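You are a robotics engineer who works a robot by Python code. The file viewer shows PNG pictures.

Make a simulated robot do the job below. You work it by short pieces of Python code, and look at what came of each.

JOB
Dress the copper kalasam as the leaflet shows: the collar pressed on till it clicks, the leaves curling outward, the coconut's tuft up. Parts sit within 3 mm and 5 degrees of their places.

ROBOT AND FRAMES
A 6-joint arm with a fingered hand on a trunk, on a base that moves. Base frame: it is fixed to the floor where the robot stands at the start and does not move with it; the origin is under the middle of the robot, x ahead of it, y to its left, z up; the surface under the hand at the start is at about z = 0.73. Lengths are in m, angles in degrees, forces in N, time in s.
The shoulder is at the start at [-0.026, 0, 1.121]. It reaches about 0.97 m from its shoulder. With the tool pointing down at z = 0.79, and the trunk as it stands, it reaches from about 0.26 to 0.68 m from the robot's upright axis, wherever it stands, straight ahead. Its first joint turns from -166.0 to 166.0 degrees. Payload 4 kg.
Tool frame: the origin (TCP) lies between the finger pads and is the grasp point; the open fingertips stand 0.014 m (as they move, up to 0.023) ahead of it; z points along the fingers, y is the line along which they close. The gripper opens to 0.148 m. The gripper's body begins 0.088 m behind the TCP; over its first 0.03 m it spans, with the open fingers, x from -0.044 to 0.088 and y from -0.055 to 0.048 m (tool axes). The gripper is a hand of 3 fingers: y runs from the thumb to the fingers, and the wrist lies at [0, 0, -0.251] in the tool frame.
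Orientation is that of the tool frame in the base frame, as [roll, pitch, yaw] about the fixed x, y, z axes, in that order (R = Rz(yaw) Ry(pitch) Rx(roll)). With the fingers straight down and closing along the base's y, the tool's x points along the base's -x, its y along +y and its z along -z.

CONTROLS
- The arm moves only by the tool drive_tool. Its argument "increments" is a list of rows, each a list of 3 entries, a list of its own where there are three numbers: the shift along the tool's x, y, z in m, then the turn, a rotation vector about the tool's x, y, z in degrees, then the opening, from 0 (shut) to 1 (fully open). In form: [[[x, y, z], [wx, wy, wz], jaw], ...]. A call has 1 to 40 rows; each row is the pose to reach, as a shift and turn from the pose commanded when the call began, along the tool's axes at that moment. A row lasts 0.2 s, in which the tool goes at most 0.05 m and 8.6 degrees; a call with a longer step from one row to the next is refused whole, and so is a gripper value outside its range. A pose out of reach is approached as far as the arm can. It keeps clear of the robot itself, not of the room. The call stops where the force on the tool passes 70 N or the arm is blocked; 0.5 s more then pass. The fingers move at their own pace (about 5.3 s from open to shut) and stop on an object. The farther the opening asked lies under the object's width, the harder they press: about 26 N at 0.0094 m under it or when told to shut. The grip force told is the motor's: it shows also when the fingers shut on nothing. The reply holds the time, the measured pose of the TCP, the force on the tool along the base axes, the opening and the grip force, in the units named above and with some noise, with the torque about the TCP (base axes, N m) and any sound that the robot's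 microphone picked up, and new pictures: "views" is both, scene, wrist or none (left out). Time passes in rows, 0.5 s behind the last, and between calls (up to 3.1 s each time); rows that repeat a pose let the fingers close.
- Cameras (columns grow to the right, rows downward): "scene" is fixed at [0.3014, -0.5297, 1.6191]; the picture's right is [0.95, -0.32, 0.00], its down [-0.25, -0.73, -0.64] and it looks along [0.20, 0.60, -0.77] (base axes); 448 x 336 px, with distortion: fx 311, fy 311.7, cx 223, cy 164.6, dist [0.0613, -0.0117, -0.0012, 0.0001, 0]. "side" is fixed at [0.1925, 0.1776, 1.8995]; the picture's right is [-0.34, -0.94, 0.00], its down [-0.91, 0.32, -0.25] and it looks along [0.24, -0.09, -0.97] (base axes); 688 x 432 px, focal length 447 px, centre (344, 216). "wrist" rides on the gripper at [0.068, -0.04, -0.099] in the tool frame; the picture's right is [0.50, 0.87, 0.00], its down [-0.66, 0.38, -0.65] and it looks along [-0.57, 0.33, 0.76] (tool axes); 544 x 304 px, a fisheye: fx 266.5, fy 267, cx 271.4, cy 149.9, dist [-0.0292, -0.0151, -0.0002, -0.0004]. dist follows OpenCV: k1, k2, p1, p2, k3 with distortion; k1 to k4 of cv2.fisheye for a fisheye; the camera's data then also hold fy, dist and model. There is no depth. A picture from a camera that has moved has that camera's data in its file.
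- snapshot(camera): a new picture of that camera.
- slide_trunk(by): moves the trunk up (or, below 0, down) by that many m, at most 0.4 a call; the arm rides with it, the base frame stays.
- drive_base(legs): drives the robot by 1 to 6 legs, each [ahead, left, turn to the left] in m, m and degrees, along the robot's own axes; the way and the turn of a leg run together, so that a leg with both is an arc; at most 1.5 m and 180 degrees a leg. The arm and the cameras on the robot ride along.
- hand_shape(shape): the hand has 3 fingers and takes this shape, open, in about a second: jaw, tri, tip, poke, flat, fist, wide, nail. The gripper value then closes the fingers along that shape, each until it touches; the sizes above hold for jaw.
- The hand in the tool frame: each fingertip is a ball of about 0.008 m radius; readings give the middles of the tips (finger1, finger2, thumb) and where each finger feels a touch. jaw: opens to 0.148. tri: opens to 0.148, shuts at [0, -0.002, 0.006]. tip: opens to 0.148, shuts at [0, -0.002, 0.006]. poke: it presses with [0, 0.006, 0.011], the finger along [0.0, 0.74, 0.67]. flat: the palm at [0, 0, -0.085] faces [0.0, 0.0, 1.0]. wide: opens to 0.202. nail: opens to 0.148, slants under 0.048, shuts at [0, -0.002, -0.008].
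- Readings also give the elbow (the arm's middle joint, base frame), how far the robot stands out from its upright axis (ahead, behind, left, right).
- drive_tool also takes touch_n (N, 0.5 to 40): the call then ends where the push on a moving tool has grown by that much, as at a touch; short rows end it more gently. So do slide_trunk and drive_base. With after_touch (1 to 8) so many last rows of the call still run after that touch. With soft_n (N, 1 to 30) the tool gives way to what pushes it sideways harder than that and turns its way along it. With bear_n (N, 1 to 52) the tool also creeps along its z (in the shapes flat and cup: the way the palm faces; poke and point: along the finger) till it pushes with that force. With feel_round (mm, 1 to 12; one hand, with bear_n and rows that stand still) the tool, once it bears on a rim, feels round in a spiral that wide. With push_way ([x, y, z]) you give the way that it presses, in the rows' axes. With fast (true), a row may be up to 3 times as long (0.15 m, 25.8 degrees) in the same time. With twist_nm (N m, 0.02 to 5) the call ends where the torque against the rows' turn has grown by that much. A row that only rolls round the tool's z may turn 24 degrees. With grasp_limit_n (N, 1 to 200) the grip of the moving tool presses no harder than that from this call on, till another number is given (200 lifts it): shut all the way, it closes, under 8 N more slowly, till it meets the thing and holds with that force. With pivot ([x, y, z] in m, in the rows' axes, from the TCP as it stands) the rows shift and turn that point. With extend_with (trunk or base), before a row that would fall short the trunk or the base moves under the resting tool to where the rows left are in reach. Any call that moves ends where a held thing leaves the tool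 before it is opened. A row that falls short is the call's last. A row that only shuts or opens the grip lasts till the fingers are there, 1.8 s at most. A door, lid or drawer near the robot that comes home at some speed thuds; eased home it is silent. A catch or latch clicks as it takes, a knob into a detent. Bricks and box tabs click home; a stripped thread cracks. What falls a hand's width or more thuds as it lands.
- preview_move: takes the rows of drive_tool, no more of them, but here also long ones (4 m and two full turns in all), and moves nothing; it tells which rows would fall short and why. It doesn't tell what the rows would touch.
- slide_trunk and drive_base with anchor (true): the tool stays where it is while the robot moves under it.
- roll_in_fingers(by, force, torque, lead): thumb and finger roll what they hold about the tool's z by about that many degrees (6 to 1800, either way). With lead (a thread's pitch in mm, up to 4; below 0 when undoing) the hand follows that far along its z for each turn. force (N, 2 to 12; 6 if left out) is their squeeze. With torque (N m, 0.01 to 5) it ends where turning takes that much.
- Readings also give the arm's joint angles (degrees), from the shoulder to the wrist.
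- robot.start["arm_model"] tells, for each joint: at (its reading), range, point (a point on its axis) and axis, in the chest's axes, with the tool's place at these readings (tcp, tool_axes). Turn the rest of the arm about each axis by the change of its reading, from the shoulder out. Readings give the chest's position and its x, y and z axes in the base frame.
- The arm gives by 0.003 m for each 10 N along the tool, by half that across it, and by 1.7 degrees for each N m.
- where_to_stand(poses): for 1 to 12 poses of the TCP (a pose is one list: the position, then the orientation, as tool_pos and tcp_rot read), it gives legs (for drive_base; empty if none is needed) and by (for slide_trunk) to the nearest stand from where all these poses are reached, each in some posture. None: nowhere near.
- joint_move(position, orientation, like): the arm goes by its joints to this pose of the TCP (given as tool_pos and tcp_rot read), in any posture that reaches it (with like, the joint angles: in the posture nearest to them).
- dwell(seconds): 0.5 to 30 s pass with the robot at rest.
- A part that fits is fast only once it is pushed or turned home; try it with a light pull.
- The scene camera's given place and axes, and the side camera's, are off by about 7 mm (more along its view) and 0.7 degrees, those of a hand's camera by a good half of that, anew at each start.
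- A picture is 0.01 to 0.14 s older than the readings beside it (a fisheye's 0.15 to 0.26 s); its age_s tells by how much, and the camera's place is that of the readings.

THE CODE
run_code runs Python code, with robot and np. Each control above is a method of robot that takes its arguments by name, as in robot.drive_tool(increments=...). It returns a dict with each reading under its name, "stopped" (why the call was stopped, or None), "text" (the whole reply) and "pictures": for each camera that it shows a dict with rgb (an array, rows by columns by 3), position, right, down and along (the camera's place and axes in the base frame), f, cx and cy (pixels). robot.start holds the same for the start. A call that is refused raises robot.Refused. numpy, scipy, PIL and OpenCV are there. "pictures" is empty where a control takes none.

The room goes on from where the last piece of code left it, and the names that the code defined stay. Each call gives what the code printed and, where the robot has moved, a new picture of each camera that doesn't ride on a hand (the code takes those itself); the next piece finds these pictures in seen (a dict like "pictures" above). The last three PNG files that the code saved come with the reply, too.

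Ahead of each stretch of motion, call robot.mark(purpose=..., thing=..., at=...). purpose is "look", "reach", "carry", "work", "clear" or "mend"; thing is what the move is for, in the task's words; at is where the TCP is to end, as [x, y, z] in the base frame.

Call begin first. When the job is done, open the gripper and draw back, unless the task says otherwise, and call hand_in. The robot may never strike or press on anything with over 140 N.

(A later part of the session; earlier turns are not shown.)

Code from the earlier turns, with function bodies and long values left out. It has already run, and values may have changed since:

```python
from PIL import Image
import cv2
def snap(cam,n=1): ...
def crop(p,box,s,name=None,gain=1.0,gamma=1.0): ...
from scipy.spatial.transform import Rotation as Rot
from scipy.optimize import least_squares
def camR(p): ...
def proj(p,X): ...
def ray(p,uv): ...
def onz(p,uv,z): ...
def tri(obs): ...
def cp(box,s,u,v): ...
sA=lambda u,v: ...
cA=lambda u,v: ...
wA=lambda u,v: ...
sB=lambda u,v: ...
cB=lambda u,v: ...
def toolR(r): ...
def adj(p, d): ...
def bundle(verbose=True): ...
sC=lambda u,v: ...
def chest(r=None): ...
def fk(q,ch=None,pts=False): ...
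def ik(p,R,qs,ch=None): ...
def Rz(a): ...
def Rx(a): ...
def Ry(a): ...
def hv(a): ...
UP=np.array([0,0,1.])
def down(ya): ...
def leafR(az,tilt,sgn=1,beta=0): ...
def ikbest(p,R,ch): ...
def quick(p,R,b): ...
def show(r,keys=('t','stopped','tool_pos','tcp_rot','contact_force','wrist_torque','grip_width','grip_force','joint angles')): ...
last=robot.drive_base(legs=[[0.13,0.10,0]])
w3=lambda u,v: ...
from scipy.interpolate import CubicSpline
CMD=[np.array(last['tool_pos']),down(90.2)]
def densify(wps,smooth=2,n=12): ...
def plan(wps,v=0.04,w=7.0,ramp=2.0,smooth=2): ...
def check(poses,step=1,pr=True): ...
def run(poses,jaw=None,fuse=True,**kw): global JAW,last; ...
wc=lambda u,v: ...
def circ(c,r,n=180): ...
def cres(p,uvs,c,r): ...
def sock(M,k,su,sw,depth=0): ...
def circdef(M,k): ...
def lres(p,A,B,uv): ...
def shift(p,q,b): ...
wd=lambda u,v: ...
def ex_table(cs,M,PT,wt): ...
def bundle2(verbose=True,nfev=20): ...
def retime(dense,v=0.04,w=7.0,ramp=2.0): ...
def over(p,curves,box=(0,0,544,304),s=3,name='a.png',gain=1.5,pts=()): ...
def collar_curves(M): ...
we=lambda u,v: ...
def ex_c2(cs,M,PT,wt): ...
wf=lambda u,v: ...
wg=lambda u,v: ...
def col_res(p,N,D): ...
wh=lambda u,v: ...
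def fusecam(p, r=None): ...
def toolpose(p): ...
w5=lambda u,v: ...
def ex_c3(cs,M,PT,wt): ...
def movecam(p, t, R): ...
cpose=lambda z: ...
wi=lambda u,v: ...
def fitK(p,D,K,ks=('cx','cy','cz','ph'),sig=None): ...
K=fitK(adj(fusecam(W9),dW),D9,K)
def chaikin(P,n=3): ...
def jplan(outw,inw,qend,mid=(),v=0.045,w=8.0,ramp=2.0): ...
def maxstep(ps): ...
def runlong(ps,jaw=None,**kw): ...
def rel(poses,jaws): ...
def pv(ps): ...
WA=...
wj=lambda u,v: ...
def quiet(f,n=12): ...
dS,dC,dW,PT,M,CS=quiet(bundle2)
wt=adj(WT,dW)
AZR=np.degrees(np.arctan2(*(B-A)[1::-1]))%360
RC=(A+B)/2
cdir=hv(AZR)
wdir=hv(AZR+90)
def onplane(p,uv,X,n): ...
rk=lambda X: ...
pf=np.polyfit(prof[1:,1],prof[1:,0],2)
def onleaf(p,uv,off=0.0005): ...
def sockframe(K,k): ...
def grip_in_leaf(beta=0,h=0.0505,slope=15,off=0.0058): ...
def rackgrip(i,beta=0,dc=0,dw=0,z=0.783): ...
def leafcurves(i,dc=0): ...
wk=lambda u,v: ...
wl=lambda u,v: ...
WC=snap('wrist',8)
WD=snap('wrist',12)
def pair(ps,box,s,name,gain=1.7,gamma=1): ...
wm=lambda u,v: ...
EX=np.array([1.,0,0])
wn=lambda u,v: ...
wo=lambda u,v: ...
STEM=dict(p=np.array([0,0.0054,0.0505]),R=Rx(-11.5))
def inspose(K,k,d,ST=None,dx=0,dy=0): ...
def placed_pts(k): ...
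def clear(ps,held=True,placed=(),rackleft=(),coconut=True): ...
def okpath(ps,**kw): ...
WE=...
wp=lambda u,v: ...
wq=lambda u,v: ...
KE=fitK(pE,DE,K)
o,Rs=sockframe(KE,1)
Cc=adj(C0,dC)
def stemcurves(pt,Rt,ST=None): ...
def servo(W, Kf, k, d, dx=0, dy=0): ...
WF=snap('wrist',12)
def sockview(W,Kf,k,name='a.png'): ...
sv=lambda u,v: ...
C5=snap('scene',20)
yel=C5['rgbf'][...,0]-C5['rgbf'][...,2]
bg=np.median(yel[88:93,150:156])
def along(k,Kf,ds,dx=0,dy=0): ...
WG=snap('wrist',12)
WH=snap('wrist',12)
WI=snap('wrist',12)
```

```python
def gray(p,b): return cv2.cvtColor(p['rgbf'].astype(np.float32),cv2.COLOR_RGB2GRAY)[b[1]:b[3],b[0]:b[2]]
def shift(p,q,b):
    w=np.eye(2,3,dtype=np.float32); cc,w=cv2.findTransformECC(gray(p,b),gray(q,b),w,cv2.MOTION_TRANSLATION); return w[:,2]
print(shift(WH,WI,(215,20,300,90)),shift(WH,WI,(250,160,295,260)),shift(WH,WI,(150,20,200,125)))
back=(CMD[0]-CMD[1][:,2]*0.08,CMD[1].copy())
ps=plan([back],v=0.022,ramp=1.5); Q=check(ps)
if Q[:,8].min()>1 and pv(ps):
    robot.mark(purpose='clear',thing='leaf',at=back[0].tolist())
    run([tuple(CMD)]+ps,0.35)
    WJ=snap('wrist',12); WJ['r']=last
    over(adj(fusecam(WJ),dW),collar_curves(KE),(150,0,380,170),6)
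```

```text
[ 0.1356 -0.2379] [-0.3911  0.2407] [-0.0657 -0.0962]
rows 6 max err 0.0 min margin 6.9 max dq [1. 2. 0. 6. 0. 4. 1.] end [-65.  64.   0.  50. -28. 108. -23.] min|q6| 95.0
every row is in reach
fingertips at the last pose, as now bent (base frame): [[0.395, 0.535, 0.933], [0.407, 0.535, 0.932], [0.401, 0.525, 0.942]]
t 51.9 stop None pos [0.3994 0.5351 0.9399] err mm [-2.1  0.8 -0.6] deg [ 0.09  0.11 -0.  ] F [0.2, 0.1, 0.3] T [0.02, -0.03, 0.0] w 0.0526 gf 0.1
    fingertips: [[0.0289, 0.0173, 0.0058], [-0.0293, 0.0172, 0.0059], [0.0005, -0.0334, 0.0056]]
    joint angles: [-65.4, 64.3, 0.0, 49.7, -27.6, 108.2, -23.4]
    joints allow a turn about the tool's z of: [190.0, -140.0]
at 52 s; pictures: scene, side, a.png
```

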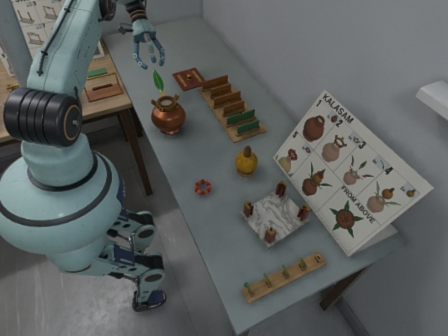

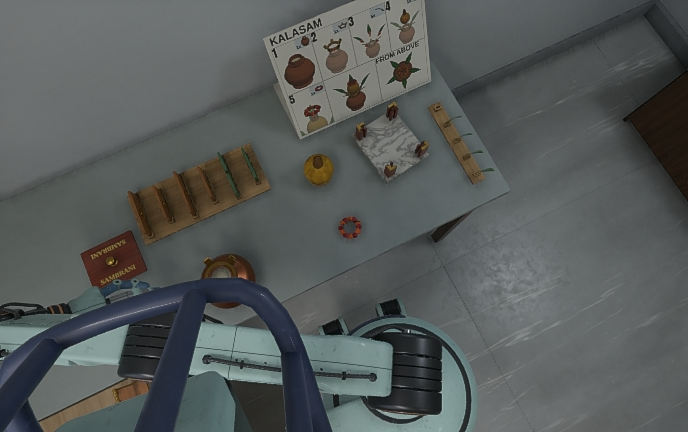

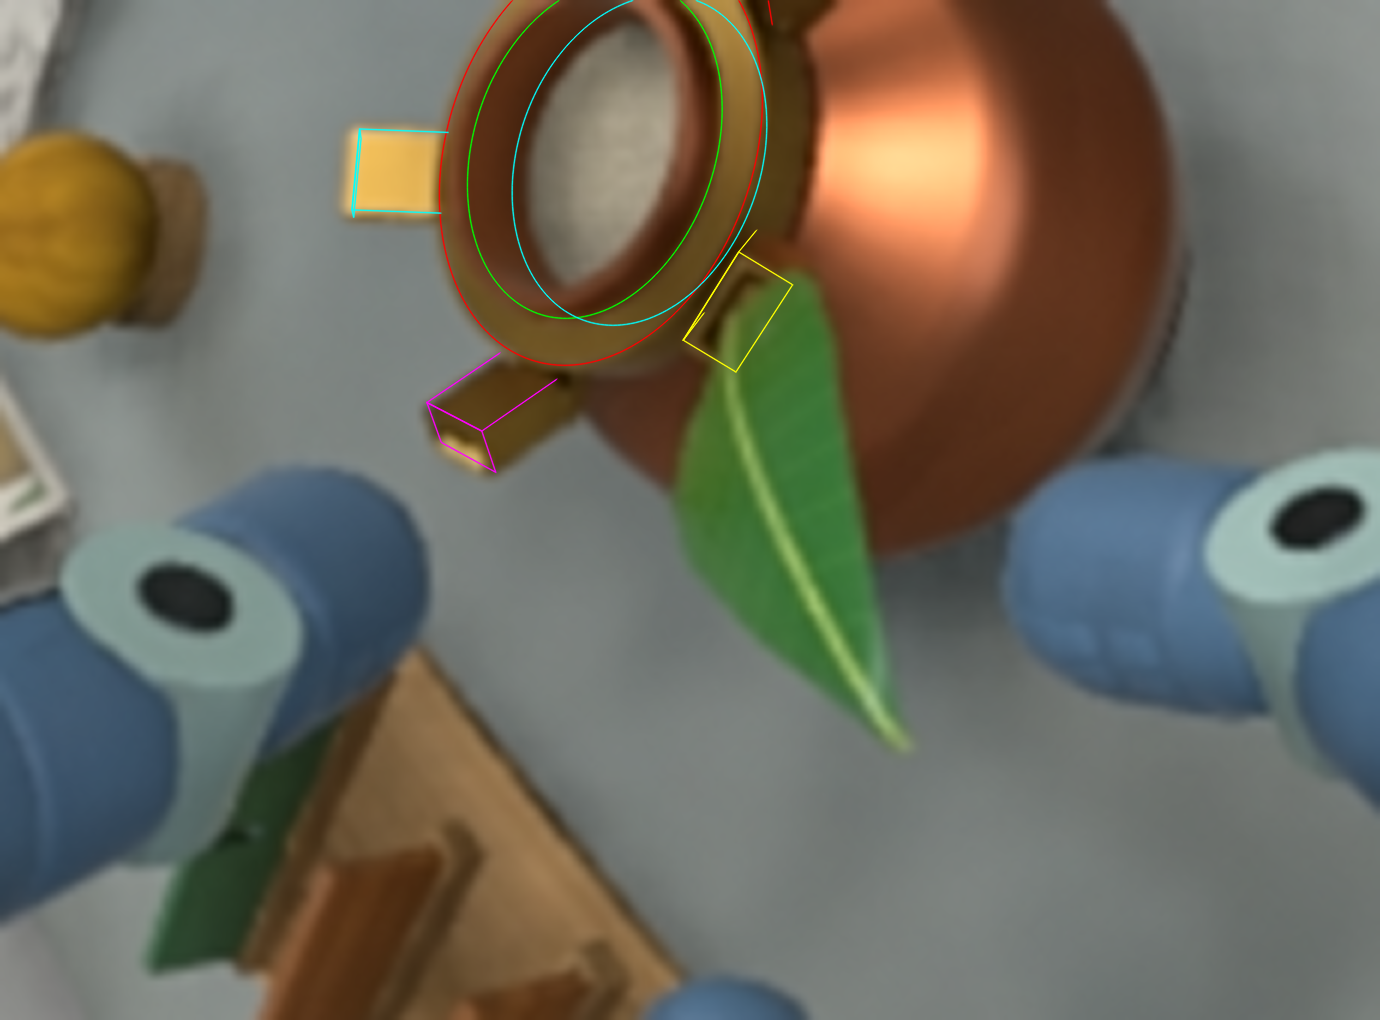

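```python
pJ=adj(fusecam(WJ),dW); o,Rs=sockframe(KE,1)
print('tip placed',Rs.T@(onplane(pJ,cp((150,0),6,911,750),o,Rs[:,0])-o),'tip as held',STEM['R'].T@(np.array([0,.009,-.0598])-STEM['p'])+[0,0,.015])
for k_ in ('cx','cy','cz'): K[k_]=.5*(K[k_]+KE[k_])
def torack(i,beta,outw,mid,placed,back=0.09):
    g_,Rl=rackgrip(i,beta,dc=0.0); qe,e,m=ik(g_,Rl,[42,55,0,75,25,35,110])
    ps=jplan(outw,[(g_-Rl[:,2]*0.15,Rl),(g_-Rl[:,2]*back,Rl)],qe,mid=mid,w=8.2)
    return ps,okpath(ps,held=False,placed=placed,rackleft=range(i,5)),g_
ps,ok,g1=torack(1,0,[(CMD[0]+UP*0.05,CMD[1])],[[-12,36,0,80,-3,76,48]],[1])
if ok:
    robot.mark(purpose='reach',thing='leaf',at=g1.tolist())
    runlong(ps,0.35)
    WK=snap('wrist',8); WK['r']=last
    over(adj(fusecam(WK),dW),leafcurves(1,.001)+leafcurves(2,.001),(200,0,400,170),7,pts=[PT['k3'],PT['k4']])
```

```text
tip placed [-0.      0.0356 -0.0864] tip as held [-0.0004  0.0246 -0.0923]
rows 37 max err 0.0 min margin 5.3 max dq [4. 3. 0. 2. 2. 3. 5.] end [ 43.  45.   0.  83.  27.  40. 111.] min|q6| 40.0
{'leaflet': 0.13, 'coco': 0.065, 'collar': 0.098, 'leaf1': -0.001, 'rack1': 0.016, 'rack2': 0.042, 'rack3': 0.087, 'rack4': 0.132, 'panels': 0.112}
[[0.4, 0.53, 0.95], [0.48, 0.46, 0.97], [0.54, 0.38, 0.97], [0.58, 0.29, 0.96], [0.62, 0.2, 0.95], [0.64, 0.1, 0.94], [0.65, -0.0, 0.93], [0.65, -0.12, 0.93], [0.61, -0.25, 0.92], [0.6, -0.29, 0.87]] [0.034 8.112]
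every row is in reach
fingertips at the last pose, as now bent (base frame): [[0.59, -0.324, 0.868], [0.584, -0.266, 0.868], [0.636, -0.289, 0.881]]
at 52 s; pictures: scene, side
```

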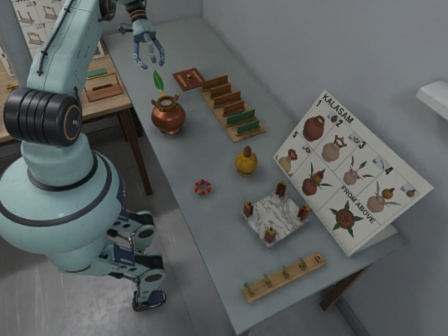

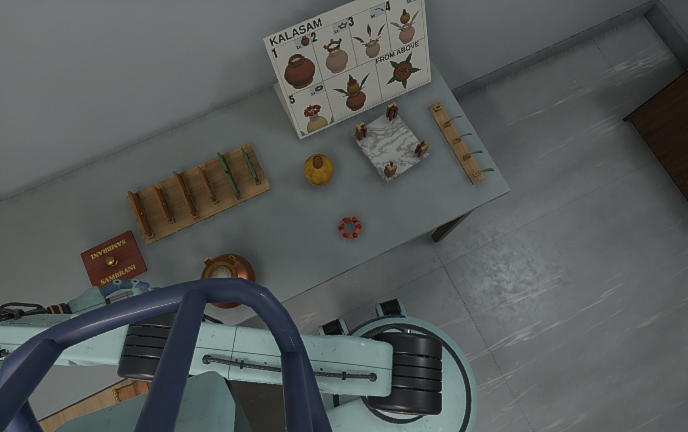

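```python
N3=dict(M,cx=M['cx3'],cy=M['cy3'],ph=M['ph3'])
for k,a,b,uv in [(4,1,-1,wf(298,258)),(2,1,1,wf(1392,483))]:
    s=least_squares(lambda x:proj(CS['W4'],sock(N3,k,a,b,x[0]))[0]-uv,[.017]); print('outer length',s.x,s.fun)
pH=adj(fusecam(WH),dW); pt,Rt=toolpose(fusecam(WH))
for W_,uv in [(WF,sv(408,248)),(WG,sv(365,392)),(WH,sv(338,455))]:
    # depth of the stem's end if it lies on the socket's axis
    s=least_squares(lambda x:proj(wt,STEM['p']+STEM['R']@np.array([K['hw'],-K['ht']+x[1],-x[0]]))[0]-uv,[.01,0]); print('depth,dy',s.x)
# leaflet, rectified from the close wrist view
ex=PT['lfBR']-PT['lfBL']; ey=PT['lfTL']-PT['lfBL']
uu,vv=np.meshgrid(np.linspace(0.3,1,1200),np.linspace(0.9,0,1100))
X=PT['lfBL']+uu[...,None]*ex+vv[...,None]*ey
uv=proj(CS['WA'],X.reshape(-1,3)).reshape(1100,1200,2).astype(np.float32)
Image.fromarray(np.clip(cv2.remap(WA['rgbf'].astype(np.float32),uv[...,0],uv[...,1],cv2.INTER_CUBIC)*1.4,0,255).astype(np.uint8)).save('a.png')
C6=snap('scene',20); 
cv=[np.array([o+Rs@np.array([0,y,z]) for y,z in [(0,0),(.0356,-.0864)]]),np.array([o+Rs@np.array([0,y,z]) for y,z in [(0,0),(.0246,-.0923)]])]
over(adj(C6,dC),cv,(140,60,190,114),18,'b.png',1.5)
```

```text
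outer length [0.0165] [0.0215 0.2583]
outer length [0.0174] [-0.0614  0.1296]
depth,dy [-0.0029 -0.0001]
depth,dy [0.0105 0.0005]
depth,dy [0.0161 0.0005]
at 52 s; pictures: a.png, b.png
```

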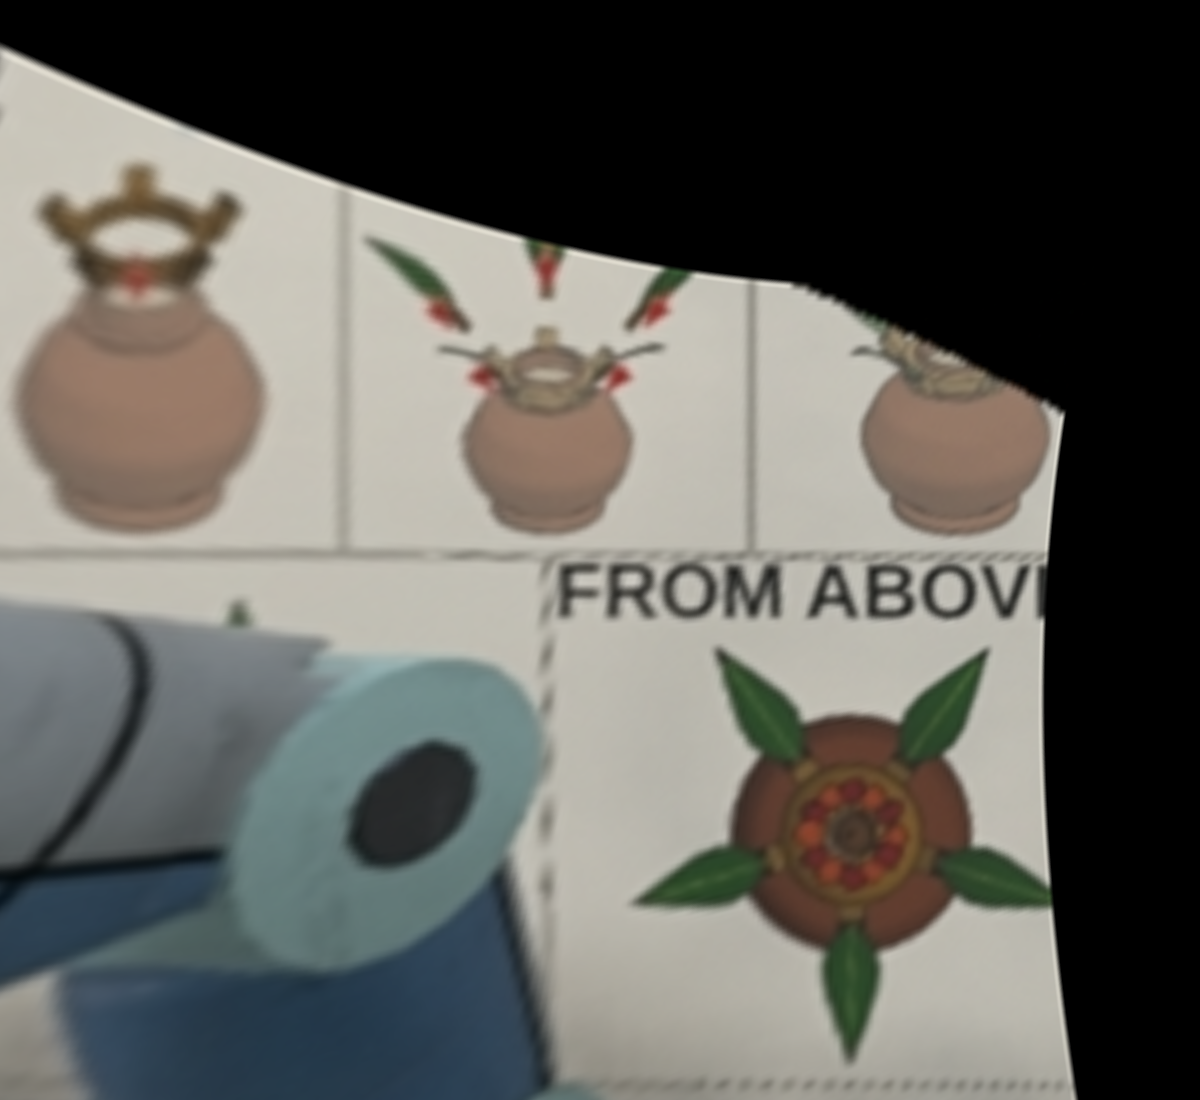

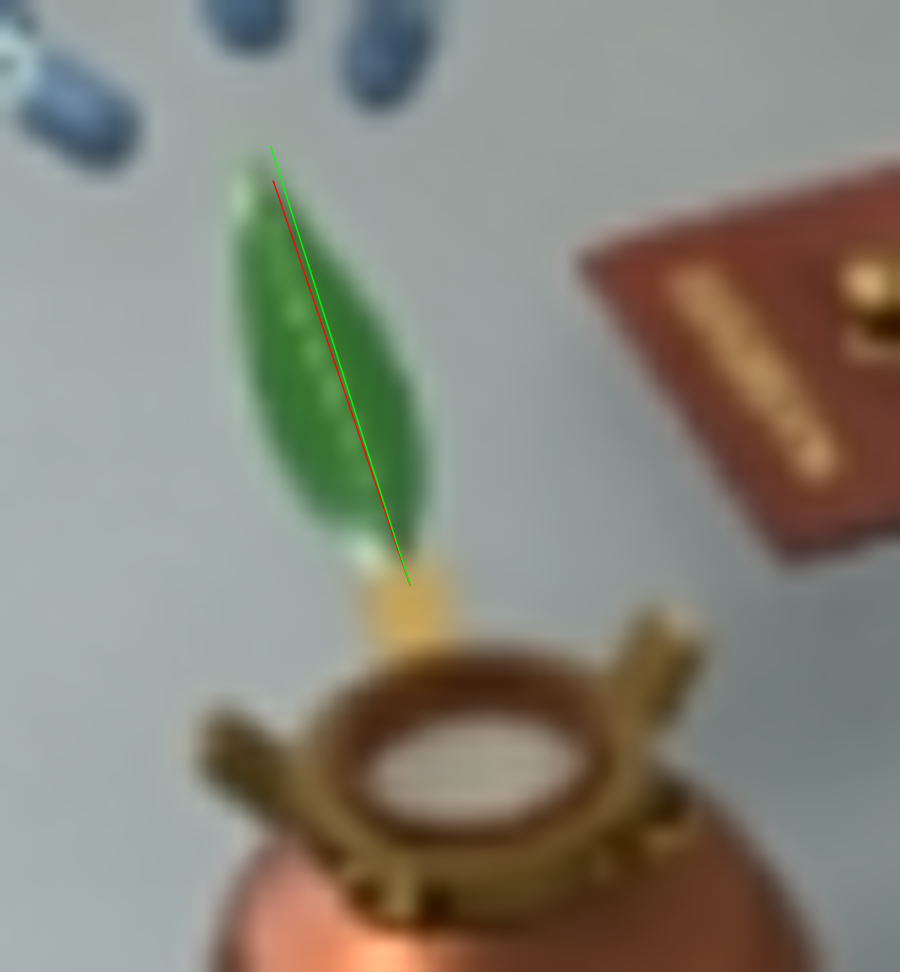

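```python
def placed_pts(k):
    o,Rs=sockframe(K,k); return [o+Rs@np.array([0,3.2*s**2+.07*s,-s]) for s in np.linspace(0,.082,8)]
ps,ok,g1=torack(1,0,[(CMD[0]+UP*0.06,CMD[1])],[[-12,36,0,80,-3,76,48]],[1])
if ok:
    robot.mark(purpose='reach',thing='leaf',at=g1.tolist())
    runlong(ps,0.35)
    WK=snap('wrist',8); WK['r']=last
    over(adj(fusecam(WK),dW),leafcurves(1,.001)+leafcurves(2,.001),(200,0,400,170),7,pts=[PT['k3'],PT['k4']])
```

```text
rows 37 max err 0.0 min margin 4.5 max dq [4. 3. 0. 2. 2. 3. 5.] end [ 43.  45.   0.  83.  27.  40. 111.] min|q6| 40.0
{'leaflet': 0.13, 'coco': 0.065, 'collar': 0.099, 'leaf1': 0.009, 'rack1': 0.016, 'rack2': 0.042, 'rack3': 0.087, 'rack4': 0.132, 'panels': 0.112}
[[0.4, 0.53, 0.95], [0.48, 0.47, 0.98], [0.54, 0.38, 0.97], [0.58, 0.29, 0.96], [0.62, 0.2, 0.95], [0.64, 0.1, 0.94], [0.65, -0.0, 0.94], [0.65, -0.12, 0.93], [0.61, -0.25, 0.92], [0.6, -0.29, 0.87]] [0.034 8.143]
every row is in reach
fingertips at the last pose, as now bent (base frame): [[0.59, -0.324, 0.868], [0.584, -0.266, 0.868], [0.636, -0.289, 0.881]]
t 59.7 stop None pos [ 0.6017 -0.2943  0.8766] err mm [-2.4 -1.6  1.6] deg [ 0.02 -0.2   0.17] F [0.0, -0.2, 0.5] T [0.0, -0.01, 0.02] w 0.0526 gf 0.0
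    fingertips: [[0.0289, 0.0173, 0.0058], [-0.0293, 0.0172, 0.0059], [0.0005, -0.0334, 0.0056]]
    joint angles: [43.3, 44.8, 0.0, 83.1, 27.1, 39.2, 110.7]
    joints allow a turn about the tool's z of: [60.0, -280.0]
at 60 s; pictures: scene, side, a.png
```

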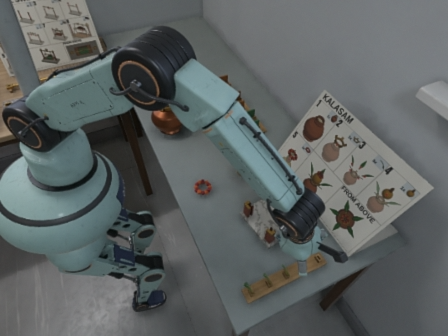

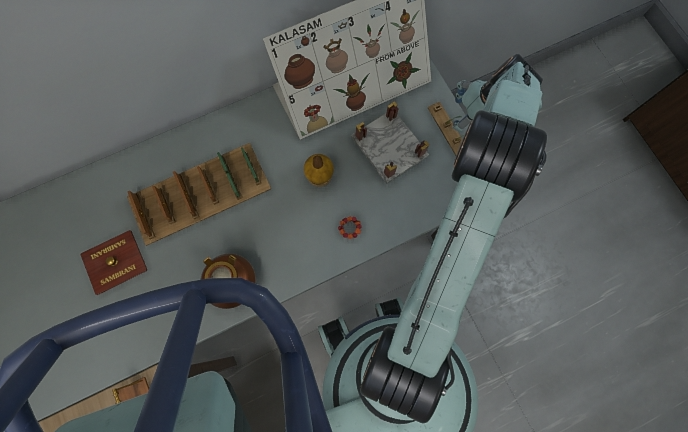

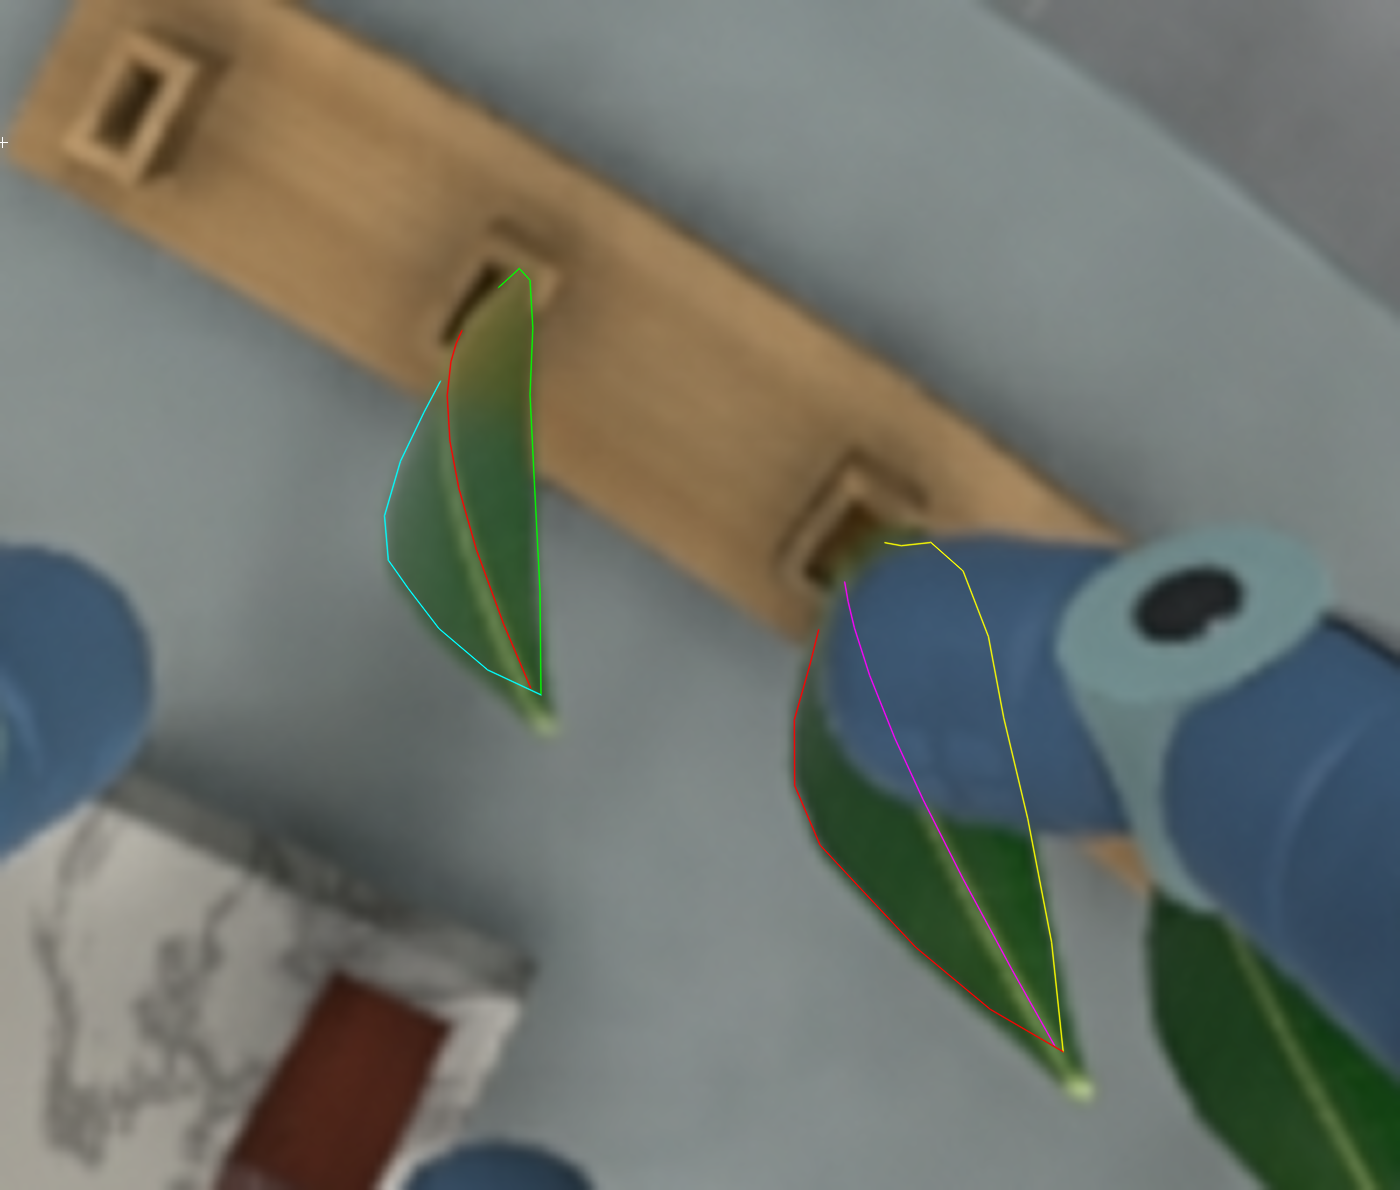

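```python
def rackgrip(i,beta=0,dc=0,dw=0,z=0.782):
    R=leafR(AZR,15,1,beta); X=np.r_[RC[:2],z]+cdir*(np.polyval(pf,z)+0.0017+0.055*i+dc)+wdir*dw
    return X-R@np.array([0,-0.0013,0.0055]),R
def sync(W,a=0.8):
    pm=toolpose(fusecam(W)); CMD[0]=CMD[0]+a*(pm[0]-CMD[0]); CMD[1]=Rot.from_rotvec(a*Rot.from_matrix(pm[1]@CMD[1].T).as_rotvec()).as_matrix()@CMD[1]
g1,Rl=rackgrip(1); print(rk(g1)-[.055,0,0])
sync(WK)
ps=plan([(g1-Rl[:,2]*0.05,Rl),(g1,Rl)],v=0.02)
run(ps,[0.35]*3+[0.2]*(len(ps)-3))
WL=snap('wrist',8); WL['r']=last
print(rk(toolpose(fusecam(WL))[0])-[.055,0,0])
pair([WC,WL],(230,60,320,280),6,'a.png')
```

```text
[-0.1016 -0.      0.787 ]
t 61.8 stop None pos [ 0.6294 -0.2904  0.7884] err mm [ 0.9 -0.6  1.4] deg [-0.08 -0.21 -0.33] F [-0.2, -0.3, -0.1] T [0.0, 0.02, -0.04] w 0.0289 gf 0.0
    fingertips: [[0.0185, 0.0119, 0.0052], [-0.0184, 0.0113, 0.005], [0.0, -0.0217, 0.0059]]
    joint angles: [40.6, 56.1, 0.0, 76.1, 29.0, 34.3, 110.9]
    joints allow a turn about the tool's z of: [60.0, -280.0]
[-0.1018  0.0007  0.7884]
at 62 s; pictures: scene, side, a.png
```

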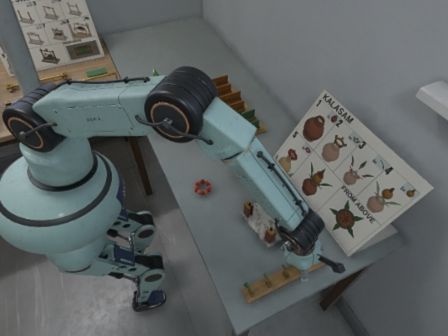

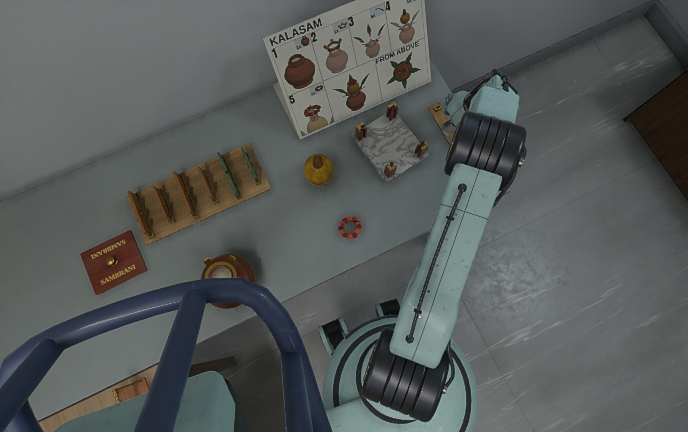

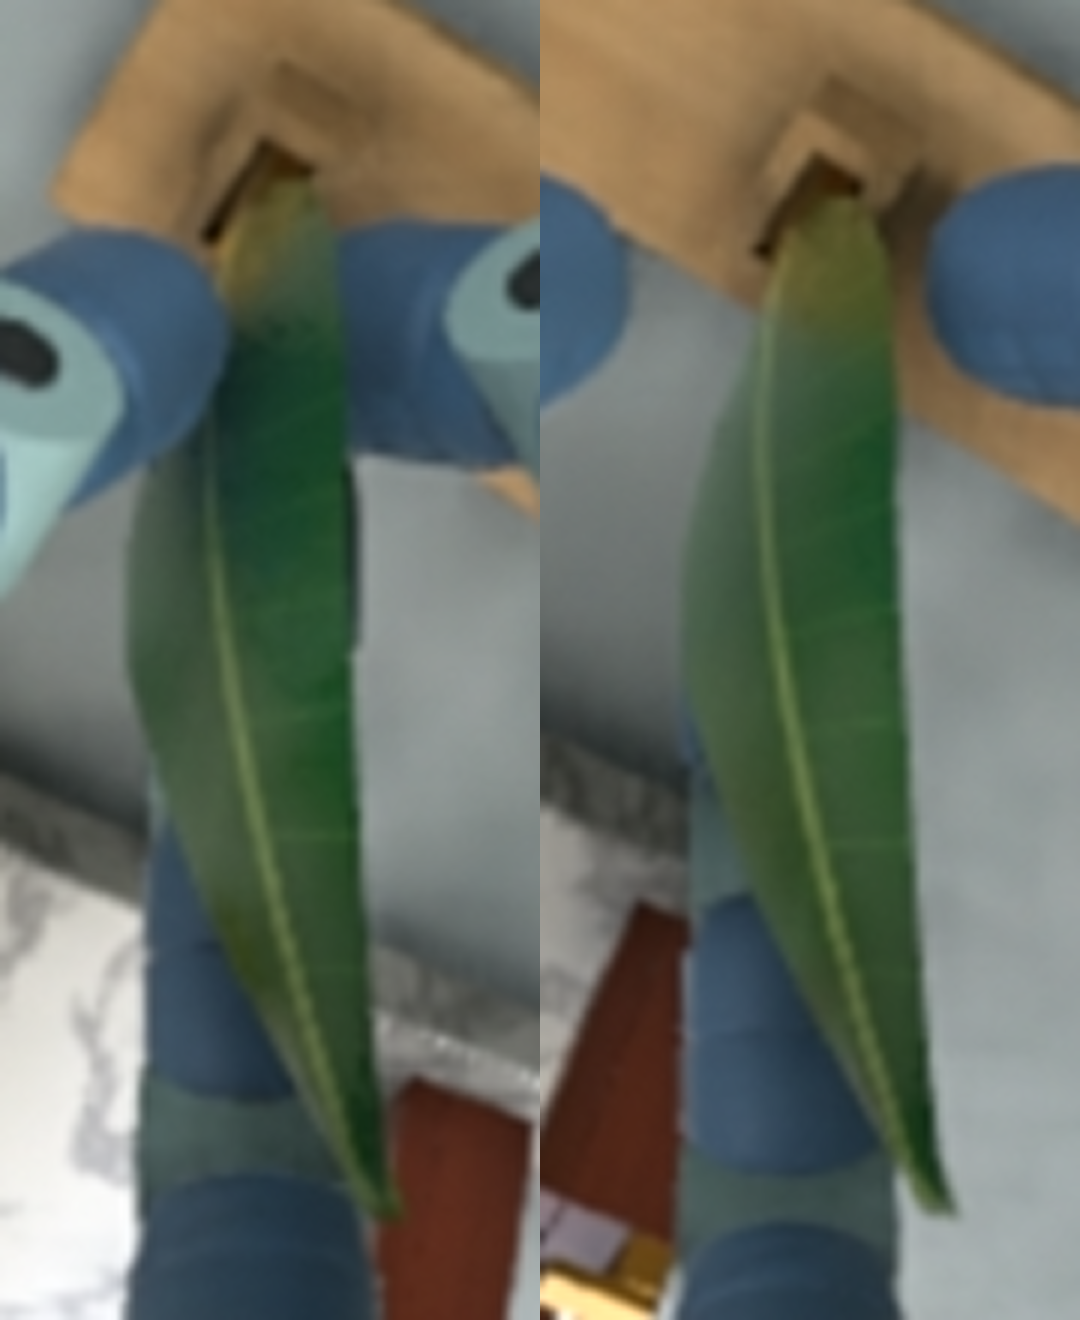

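```python
from scipy.ndimage import map_coordinates,gaussian_filter1d
# parametric leaf in its own frame: origin at the stem's end, z down the stem, y toward the curl
LS=np.array([.018,.026,.034,.042,.05,.058,.066,.076,.086,.096,.106])
LP=dict(a=0.0,b=3.3,c=0.0,y0=-0.0008,e=0.001,L=0.107); LW=np.array([.005,.009,.0125,.015,.0162,.016,.0148,.012,.0088,.0052,.0012])
def leafmodel(LP,LW):
    yf=lambda s:LP['y0']+LP['a']*(s-.018)+LP['b']*(s-.018)**2+LP['c']*(s-.018)**3
    wf_=CubicSpline(LS,LW)
    s=np.linspace(.052,.101,22); mid=np.stack([0*s,yf(s),-s],1)
    s=np.linspace(.03,.102,30); near=np.stack([wf_(s),yf(s)+LP['e']+.0005,-s],1)
    s=np.linspace(.044,.10,24); far=np.stack([-wf_(s),yf(s)+LP['e']-.0005,-s],1)
    return mid,near,far,np.array([0,yf(LP['L'])+.0007,-LP['L']])
def detect(W,uv,kind,rng=3.0):
    t=np.gradient(uv,axis=0); t/=np.linalg.norm(t,axis=1)[:,None]; n=np.stack([t[:,1],-t[:,0]],1); d=np.arange(-rng-3,rng+3.01,.25)
    pts=uv[:,None]+d[None,:,None]*n[:,None]
    I=np.mean([np.stack([map_coordinates(W['rgbf'][...,c],[(pts+k*t[:,None])[...,1],(pts+k*t[:,None])[...,0]],order=1) for c in range(3)],-1) for k in (-1,0,1)],0)
    sc=np.linalg.norm(gaussian_filter1d(I,2.5,axis=1,order=1),axis=2) if kind=='edge' else -gaussian_filter1d(I[...,0]+I[...,1],4,axis=1,order=2)
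    sc[:,np.abs(d)>rng]=-1e9; j=sc.argmax(1)
    return uv+d[j][:,None]*n,n,np.abs(d[j])<rng
def leafres(ST,mod,det,tip,stem):
    T=lambda X:ST['p']+np.atleast_2d(X)@ST['R'].T; r=[]
    for X,(q,n,ok) in zip(mod[:3],det): r+=list(((proj(wt,T(X))-q)*n).sum(1)*ok/.6)
    if tip is not None: r+=list((proj(wt,T(mod[3]))[0]-tip)/.6)
    if stem is not None: r+=list((proj(wt,T([.0049,0,0]))[0]-stem)/.4)
    return r
ST0=dict(p=np.array([0.0004,0.0052,0.0495]),R=Rx(-12.5))
ST0['p']=onplane(wt,wm(668,228),EX*0.0053,EX)-[0.0049,0,0]; print(ST0['p'])
tip0=wn(918,1222)
keys=list(LP)
for it in range(4):
    mod=leafmodel(LP,LW); det=[detect(WD,proj(wt,ST0['p']+X@ST0['R'].T),kd,5 if it<2 else 2) for X,kd in zip(mod[:3],('rib','edge','edge'))]
    f=lambda x:np.r_[leafres(ST0,leafmodel(dict(zip(keys,x[:6])),x[6:]),det,tip0,None),np.diff(x[6:],3)/.001,(x[6]-.005)/.0005,x[2]/10,(x[3]+.0008)/.0005]
    s=least_squares(f,np.r_[list(LP.values()),LW],x_scale='jac',loss='soft_l1'); LP=dict(zip(keys,s.x[:6])); LW=s.x[6:]
print(LP,LW,s.fun.std())
def leafview(W,ST,name='a.png',box=(215,50,335,290)):
    mod=leafmodel(LP,LW); p=dict(wt,rgbf=W['rgbf'],rgb=W['rgb'])
    over(p,[ST['p']+X@ST['R'].T for X in mod[:3]]+stemcurves(np.zeros(3),np.eye(3),ST),box,5,name,1.7,pts=[ST['p']+ST['R']@mod[3]])
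def fitleaf(W,ST,tip,stem=None,sp=(.0012,.002,.0012),sr=(3,1.0,3)):
    mod=leafmodel(LP,LW); x=np.zeros(6); c=np.array([0,-.0013,.0055])
    def mk(x): dR=Rot.from_rotvec(x[3:]).as_matrix(); return dict(p=c+dR@(ST['p']-c)+x[:3],R=dR@ST['R'])
    for it in range(5):
        S_=mk(x); det=[detect(W,proj(wt,S_['p']+X@S_['R'].T),kd,4 if it<3 else 2) for X,kd in zip(mod[:3],('rib','edge','edge'))]
        s=least_squares(lambda x:np.r_[leafres(mk(x),mod,det,tip,stem),x[:3]/np.array(sp),x[3:]/np.radians(sr)],x,x_scale='jac',loss='soft_l1'); x=s.x
    print('leaf shift mm',(x[:3]*1000).round(2),'turn',np.degrees(x[3:]).round(2),'stem end',mk(x)['p'],'rms',s.fun.std().round(2)); return mk(x)
leafview(WD,ST0,'a.png')
STE=fitleaf(WE,ST0,None); STL=fitleaf(WL,ST0,wn(944,1214)); leafview(WL,STL,'b.png'); STC=fitleaf(WC,ST0,wo(388,1220))
```

```text
[0.0004 0.005  0.049 ]
{'a': np.float64(0.036543309270867325), 'b': np.float64(2.525868536544144), 'c': np.float64(4.9770237479655925), 'y0': np.float64(-0.0006556563912847501), 'e': np.float64(0.0014079535227847126), 'L': np.float64(0.10609866494573242)} [0.0052 0.0116 0.0144 0.0152 0.0153 0.0147 0.0132 0.011  0.0075 0.0042 0.0015] 0.8290134772448392
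leaf shift mm [-1.73  1.36  1.14] turn [-0.12  0.21  1.  ] stem end [-0.0013  0.0064  0.0501] rms 0.79
leaf shift mm [-2.64  2.14  2.56] turn [ 1.33  0.55 -0.05] stem end [-0.0018  0.0061  0.0516] rms 0.92
leaf shift mm [-0.89  0.08  1.19] turn [1.46 0.7  0.86] stem end [-0.      0.0039  0.0503] rms 0.89
at 62 s; pictures: a.png, b.png
```

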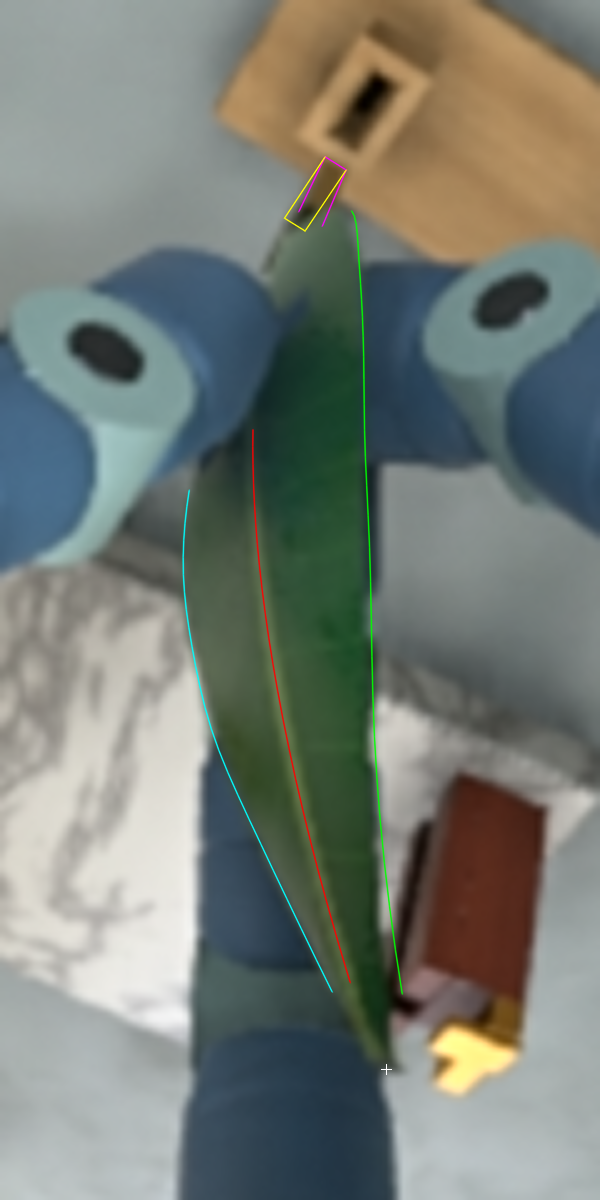

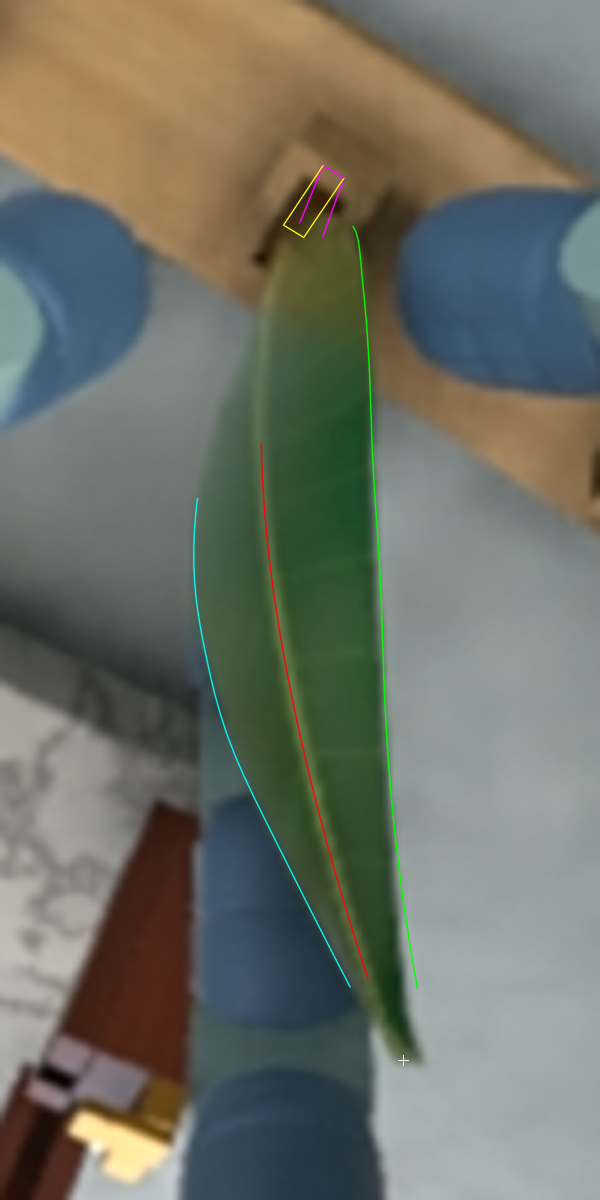

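```python
a=onplane(wt,wo(268,135),UP*0.042,UP); b=onplane(wt,wn(818,148),UP*0.0435,UP); print('slot corner in tool',a,b,b-a)
tgt=(CMD[0]+CMD[1]@np.array([-0.0008,0.0009,0.0008]),CMD[1].copy())
run([tgt]*6,0.0,grasp_limit_n=10)
WM=snap('wrist',8); WM['r']=last; gz=toolpose(fusecam(WM))[0]; print(rk(gz)-[.055,0,0])
if last['grip_force']>6 and last['text'].count('touch: [[')==1:
    robot.mark(purpose='carry',thing='leaf',at=inspose(K,2,0.015)[0].tolist())
    run(plan([(CMD[0]+UP*0.05,CMD[1])],v=0.014))
    WN=snap('wrist',12); WN['r']=last
    pair([WC,WM,WD,WN],(230,60,320,280),5,'a.png')
    pair([WD,WN],(258,60,303,112),18,'b.png',1.9)
```

```text
slot corner in tool [ 0.0061 -0.0007  0.042 ] [0.0047 0.0012 0.0435] [-0.0014  0.0019  0.0015]
t 63.3 stop None pos [ 0.6282 -0.2886  0.7872] err mm [0.1 0.7 0.7] deg [-0.05 -0.13 -0.2 ] F [-0.2, 0.2, 0.3] T [-0.03, 0.0, 0.02] w 0.0032 gf 10.4
    mean force: [-0.04, -0.11, 0.2]
    fingertips: [[0.0058, 0.0047, 0.0054], [-0.006, 0.0047, 0.0056], [0.0, -0.0091, 0.0065]]
    touch: [[0.0035, 0.0009, 0.0049], [-0.0039, 0.0007, 0.0048], [-0.0001, -0.0028, 0.0051]]
    joint angles: [40.5, 56.1, 0.0, 76.4, 29.2, 34.1, 110.8]
    joints allow a turn about the tool's z of: [60.0, -280.0]
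[-0.1006 -0.0009  0.7878]
t 65.2 stop None pos [ 0.6287 -0.2898  0.8372] err mm [ 0.5 -0.8  0.4] deg [ 0.14  0.24 -0.22] F [0.9, 0.2, -0.4] T [0.01, 0.01, 0.03] w 0.0032 gf 9.7
    fingertips: [[0.0058, 0.0047, 0.0054], [-0.006, 0.0047, 0.0056], [0.0, -0.0091, 0.0065]]
    touch: [[0.0041, 0.0024, 0.005], [-0.0038, 0.0025, 0.0042], [-0.0006, -0.0037, 0.0049]]
    joint angles: [40.8, 50.8, 0.0, 77.7, 26.2, 38.0, 114.1]
    joints allow a turn about the tool's z of: [60.0, -280.0]
at 65 s; pictures: scene, side, a.png, b.png
```

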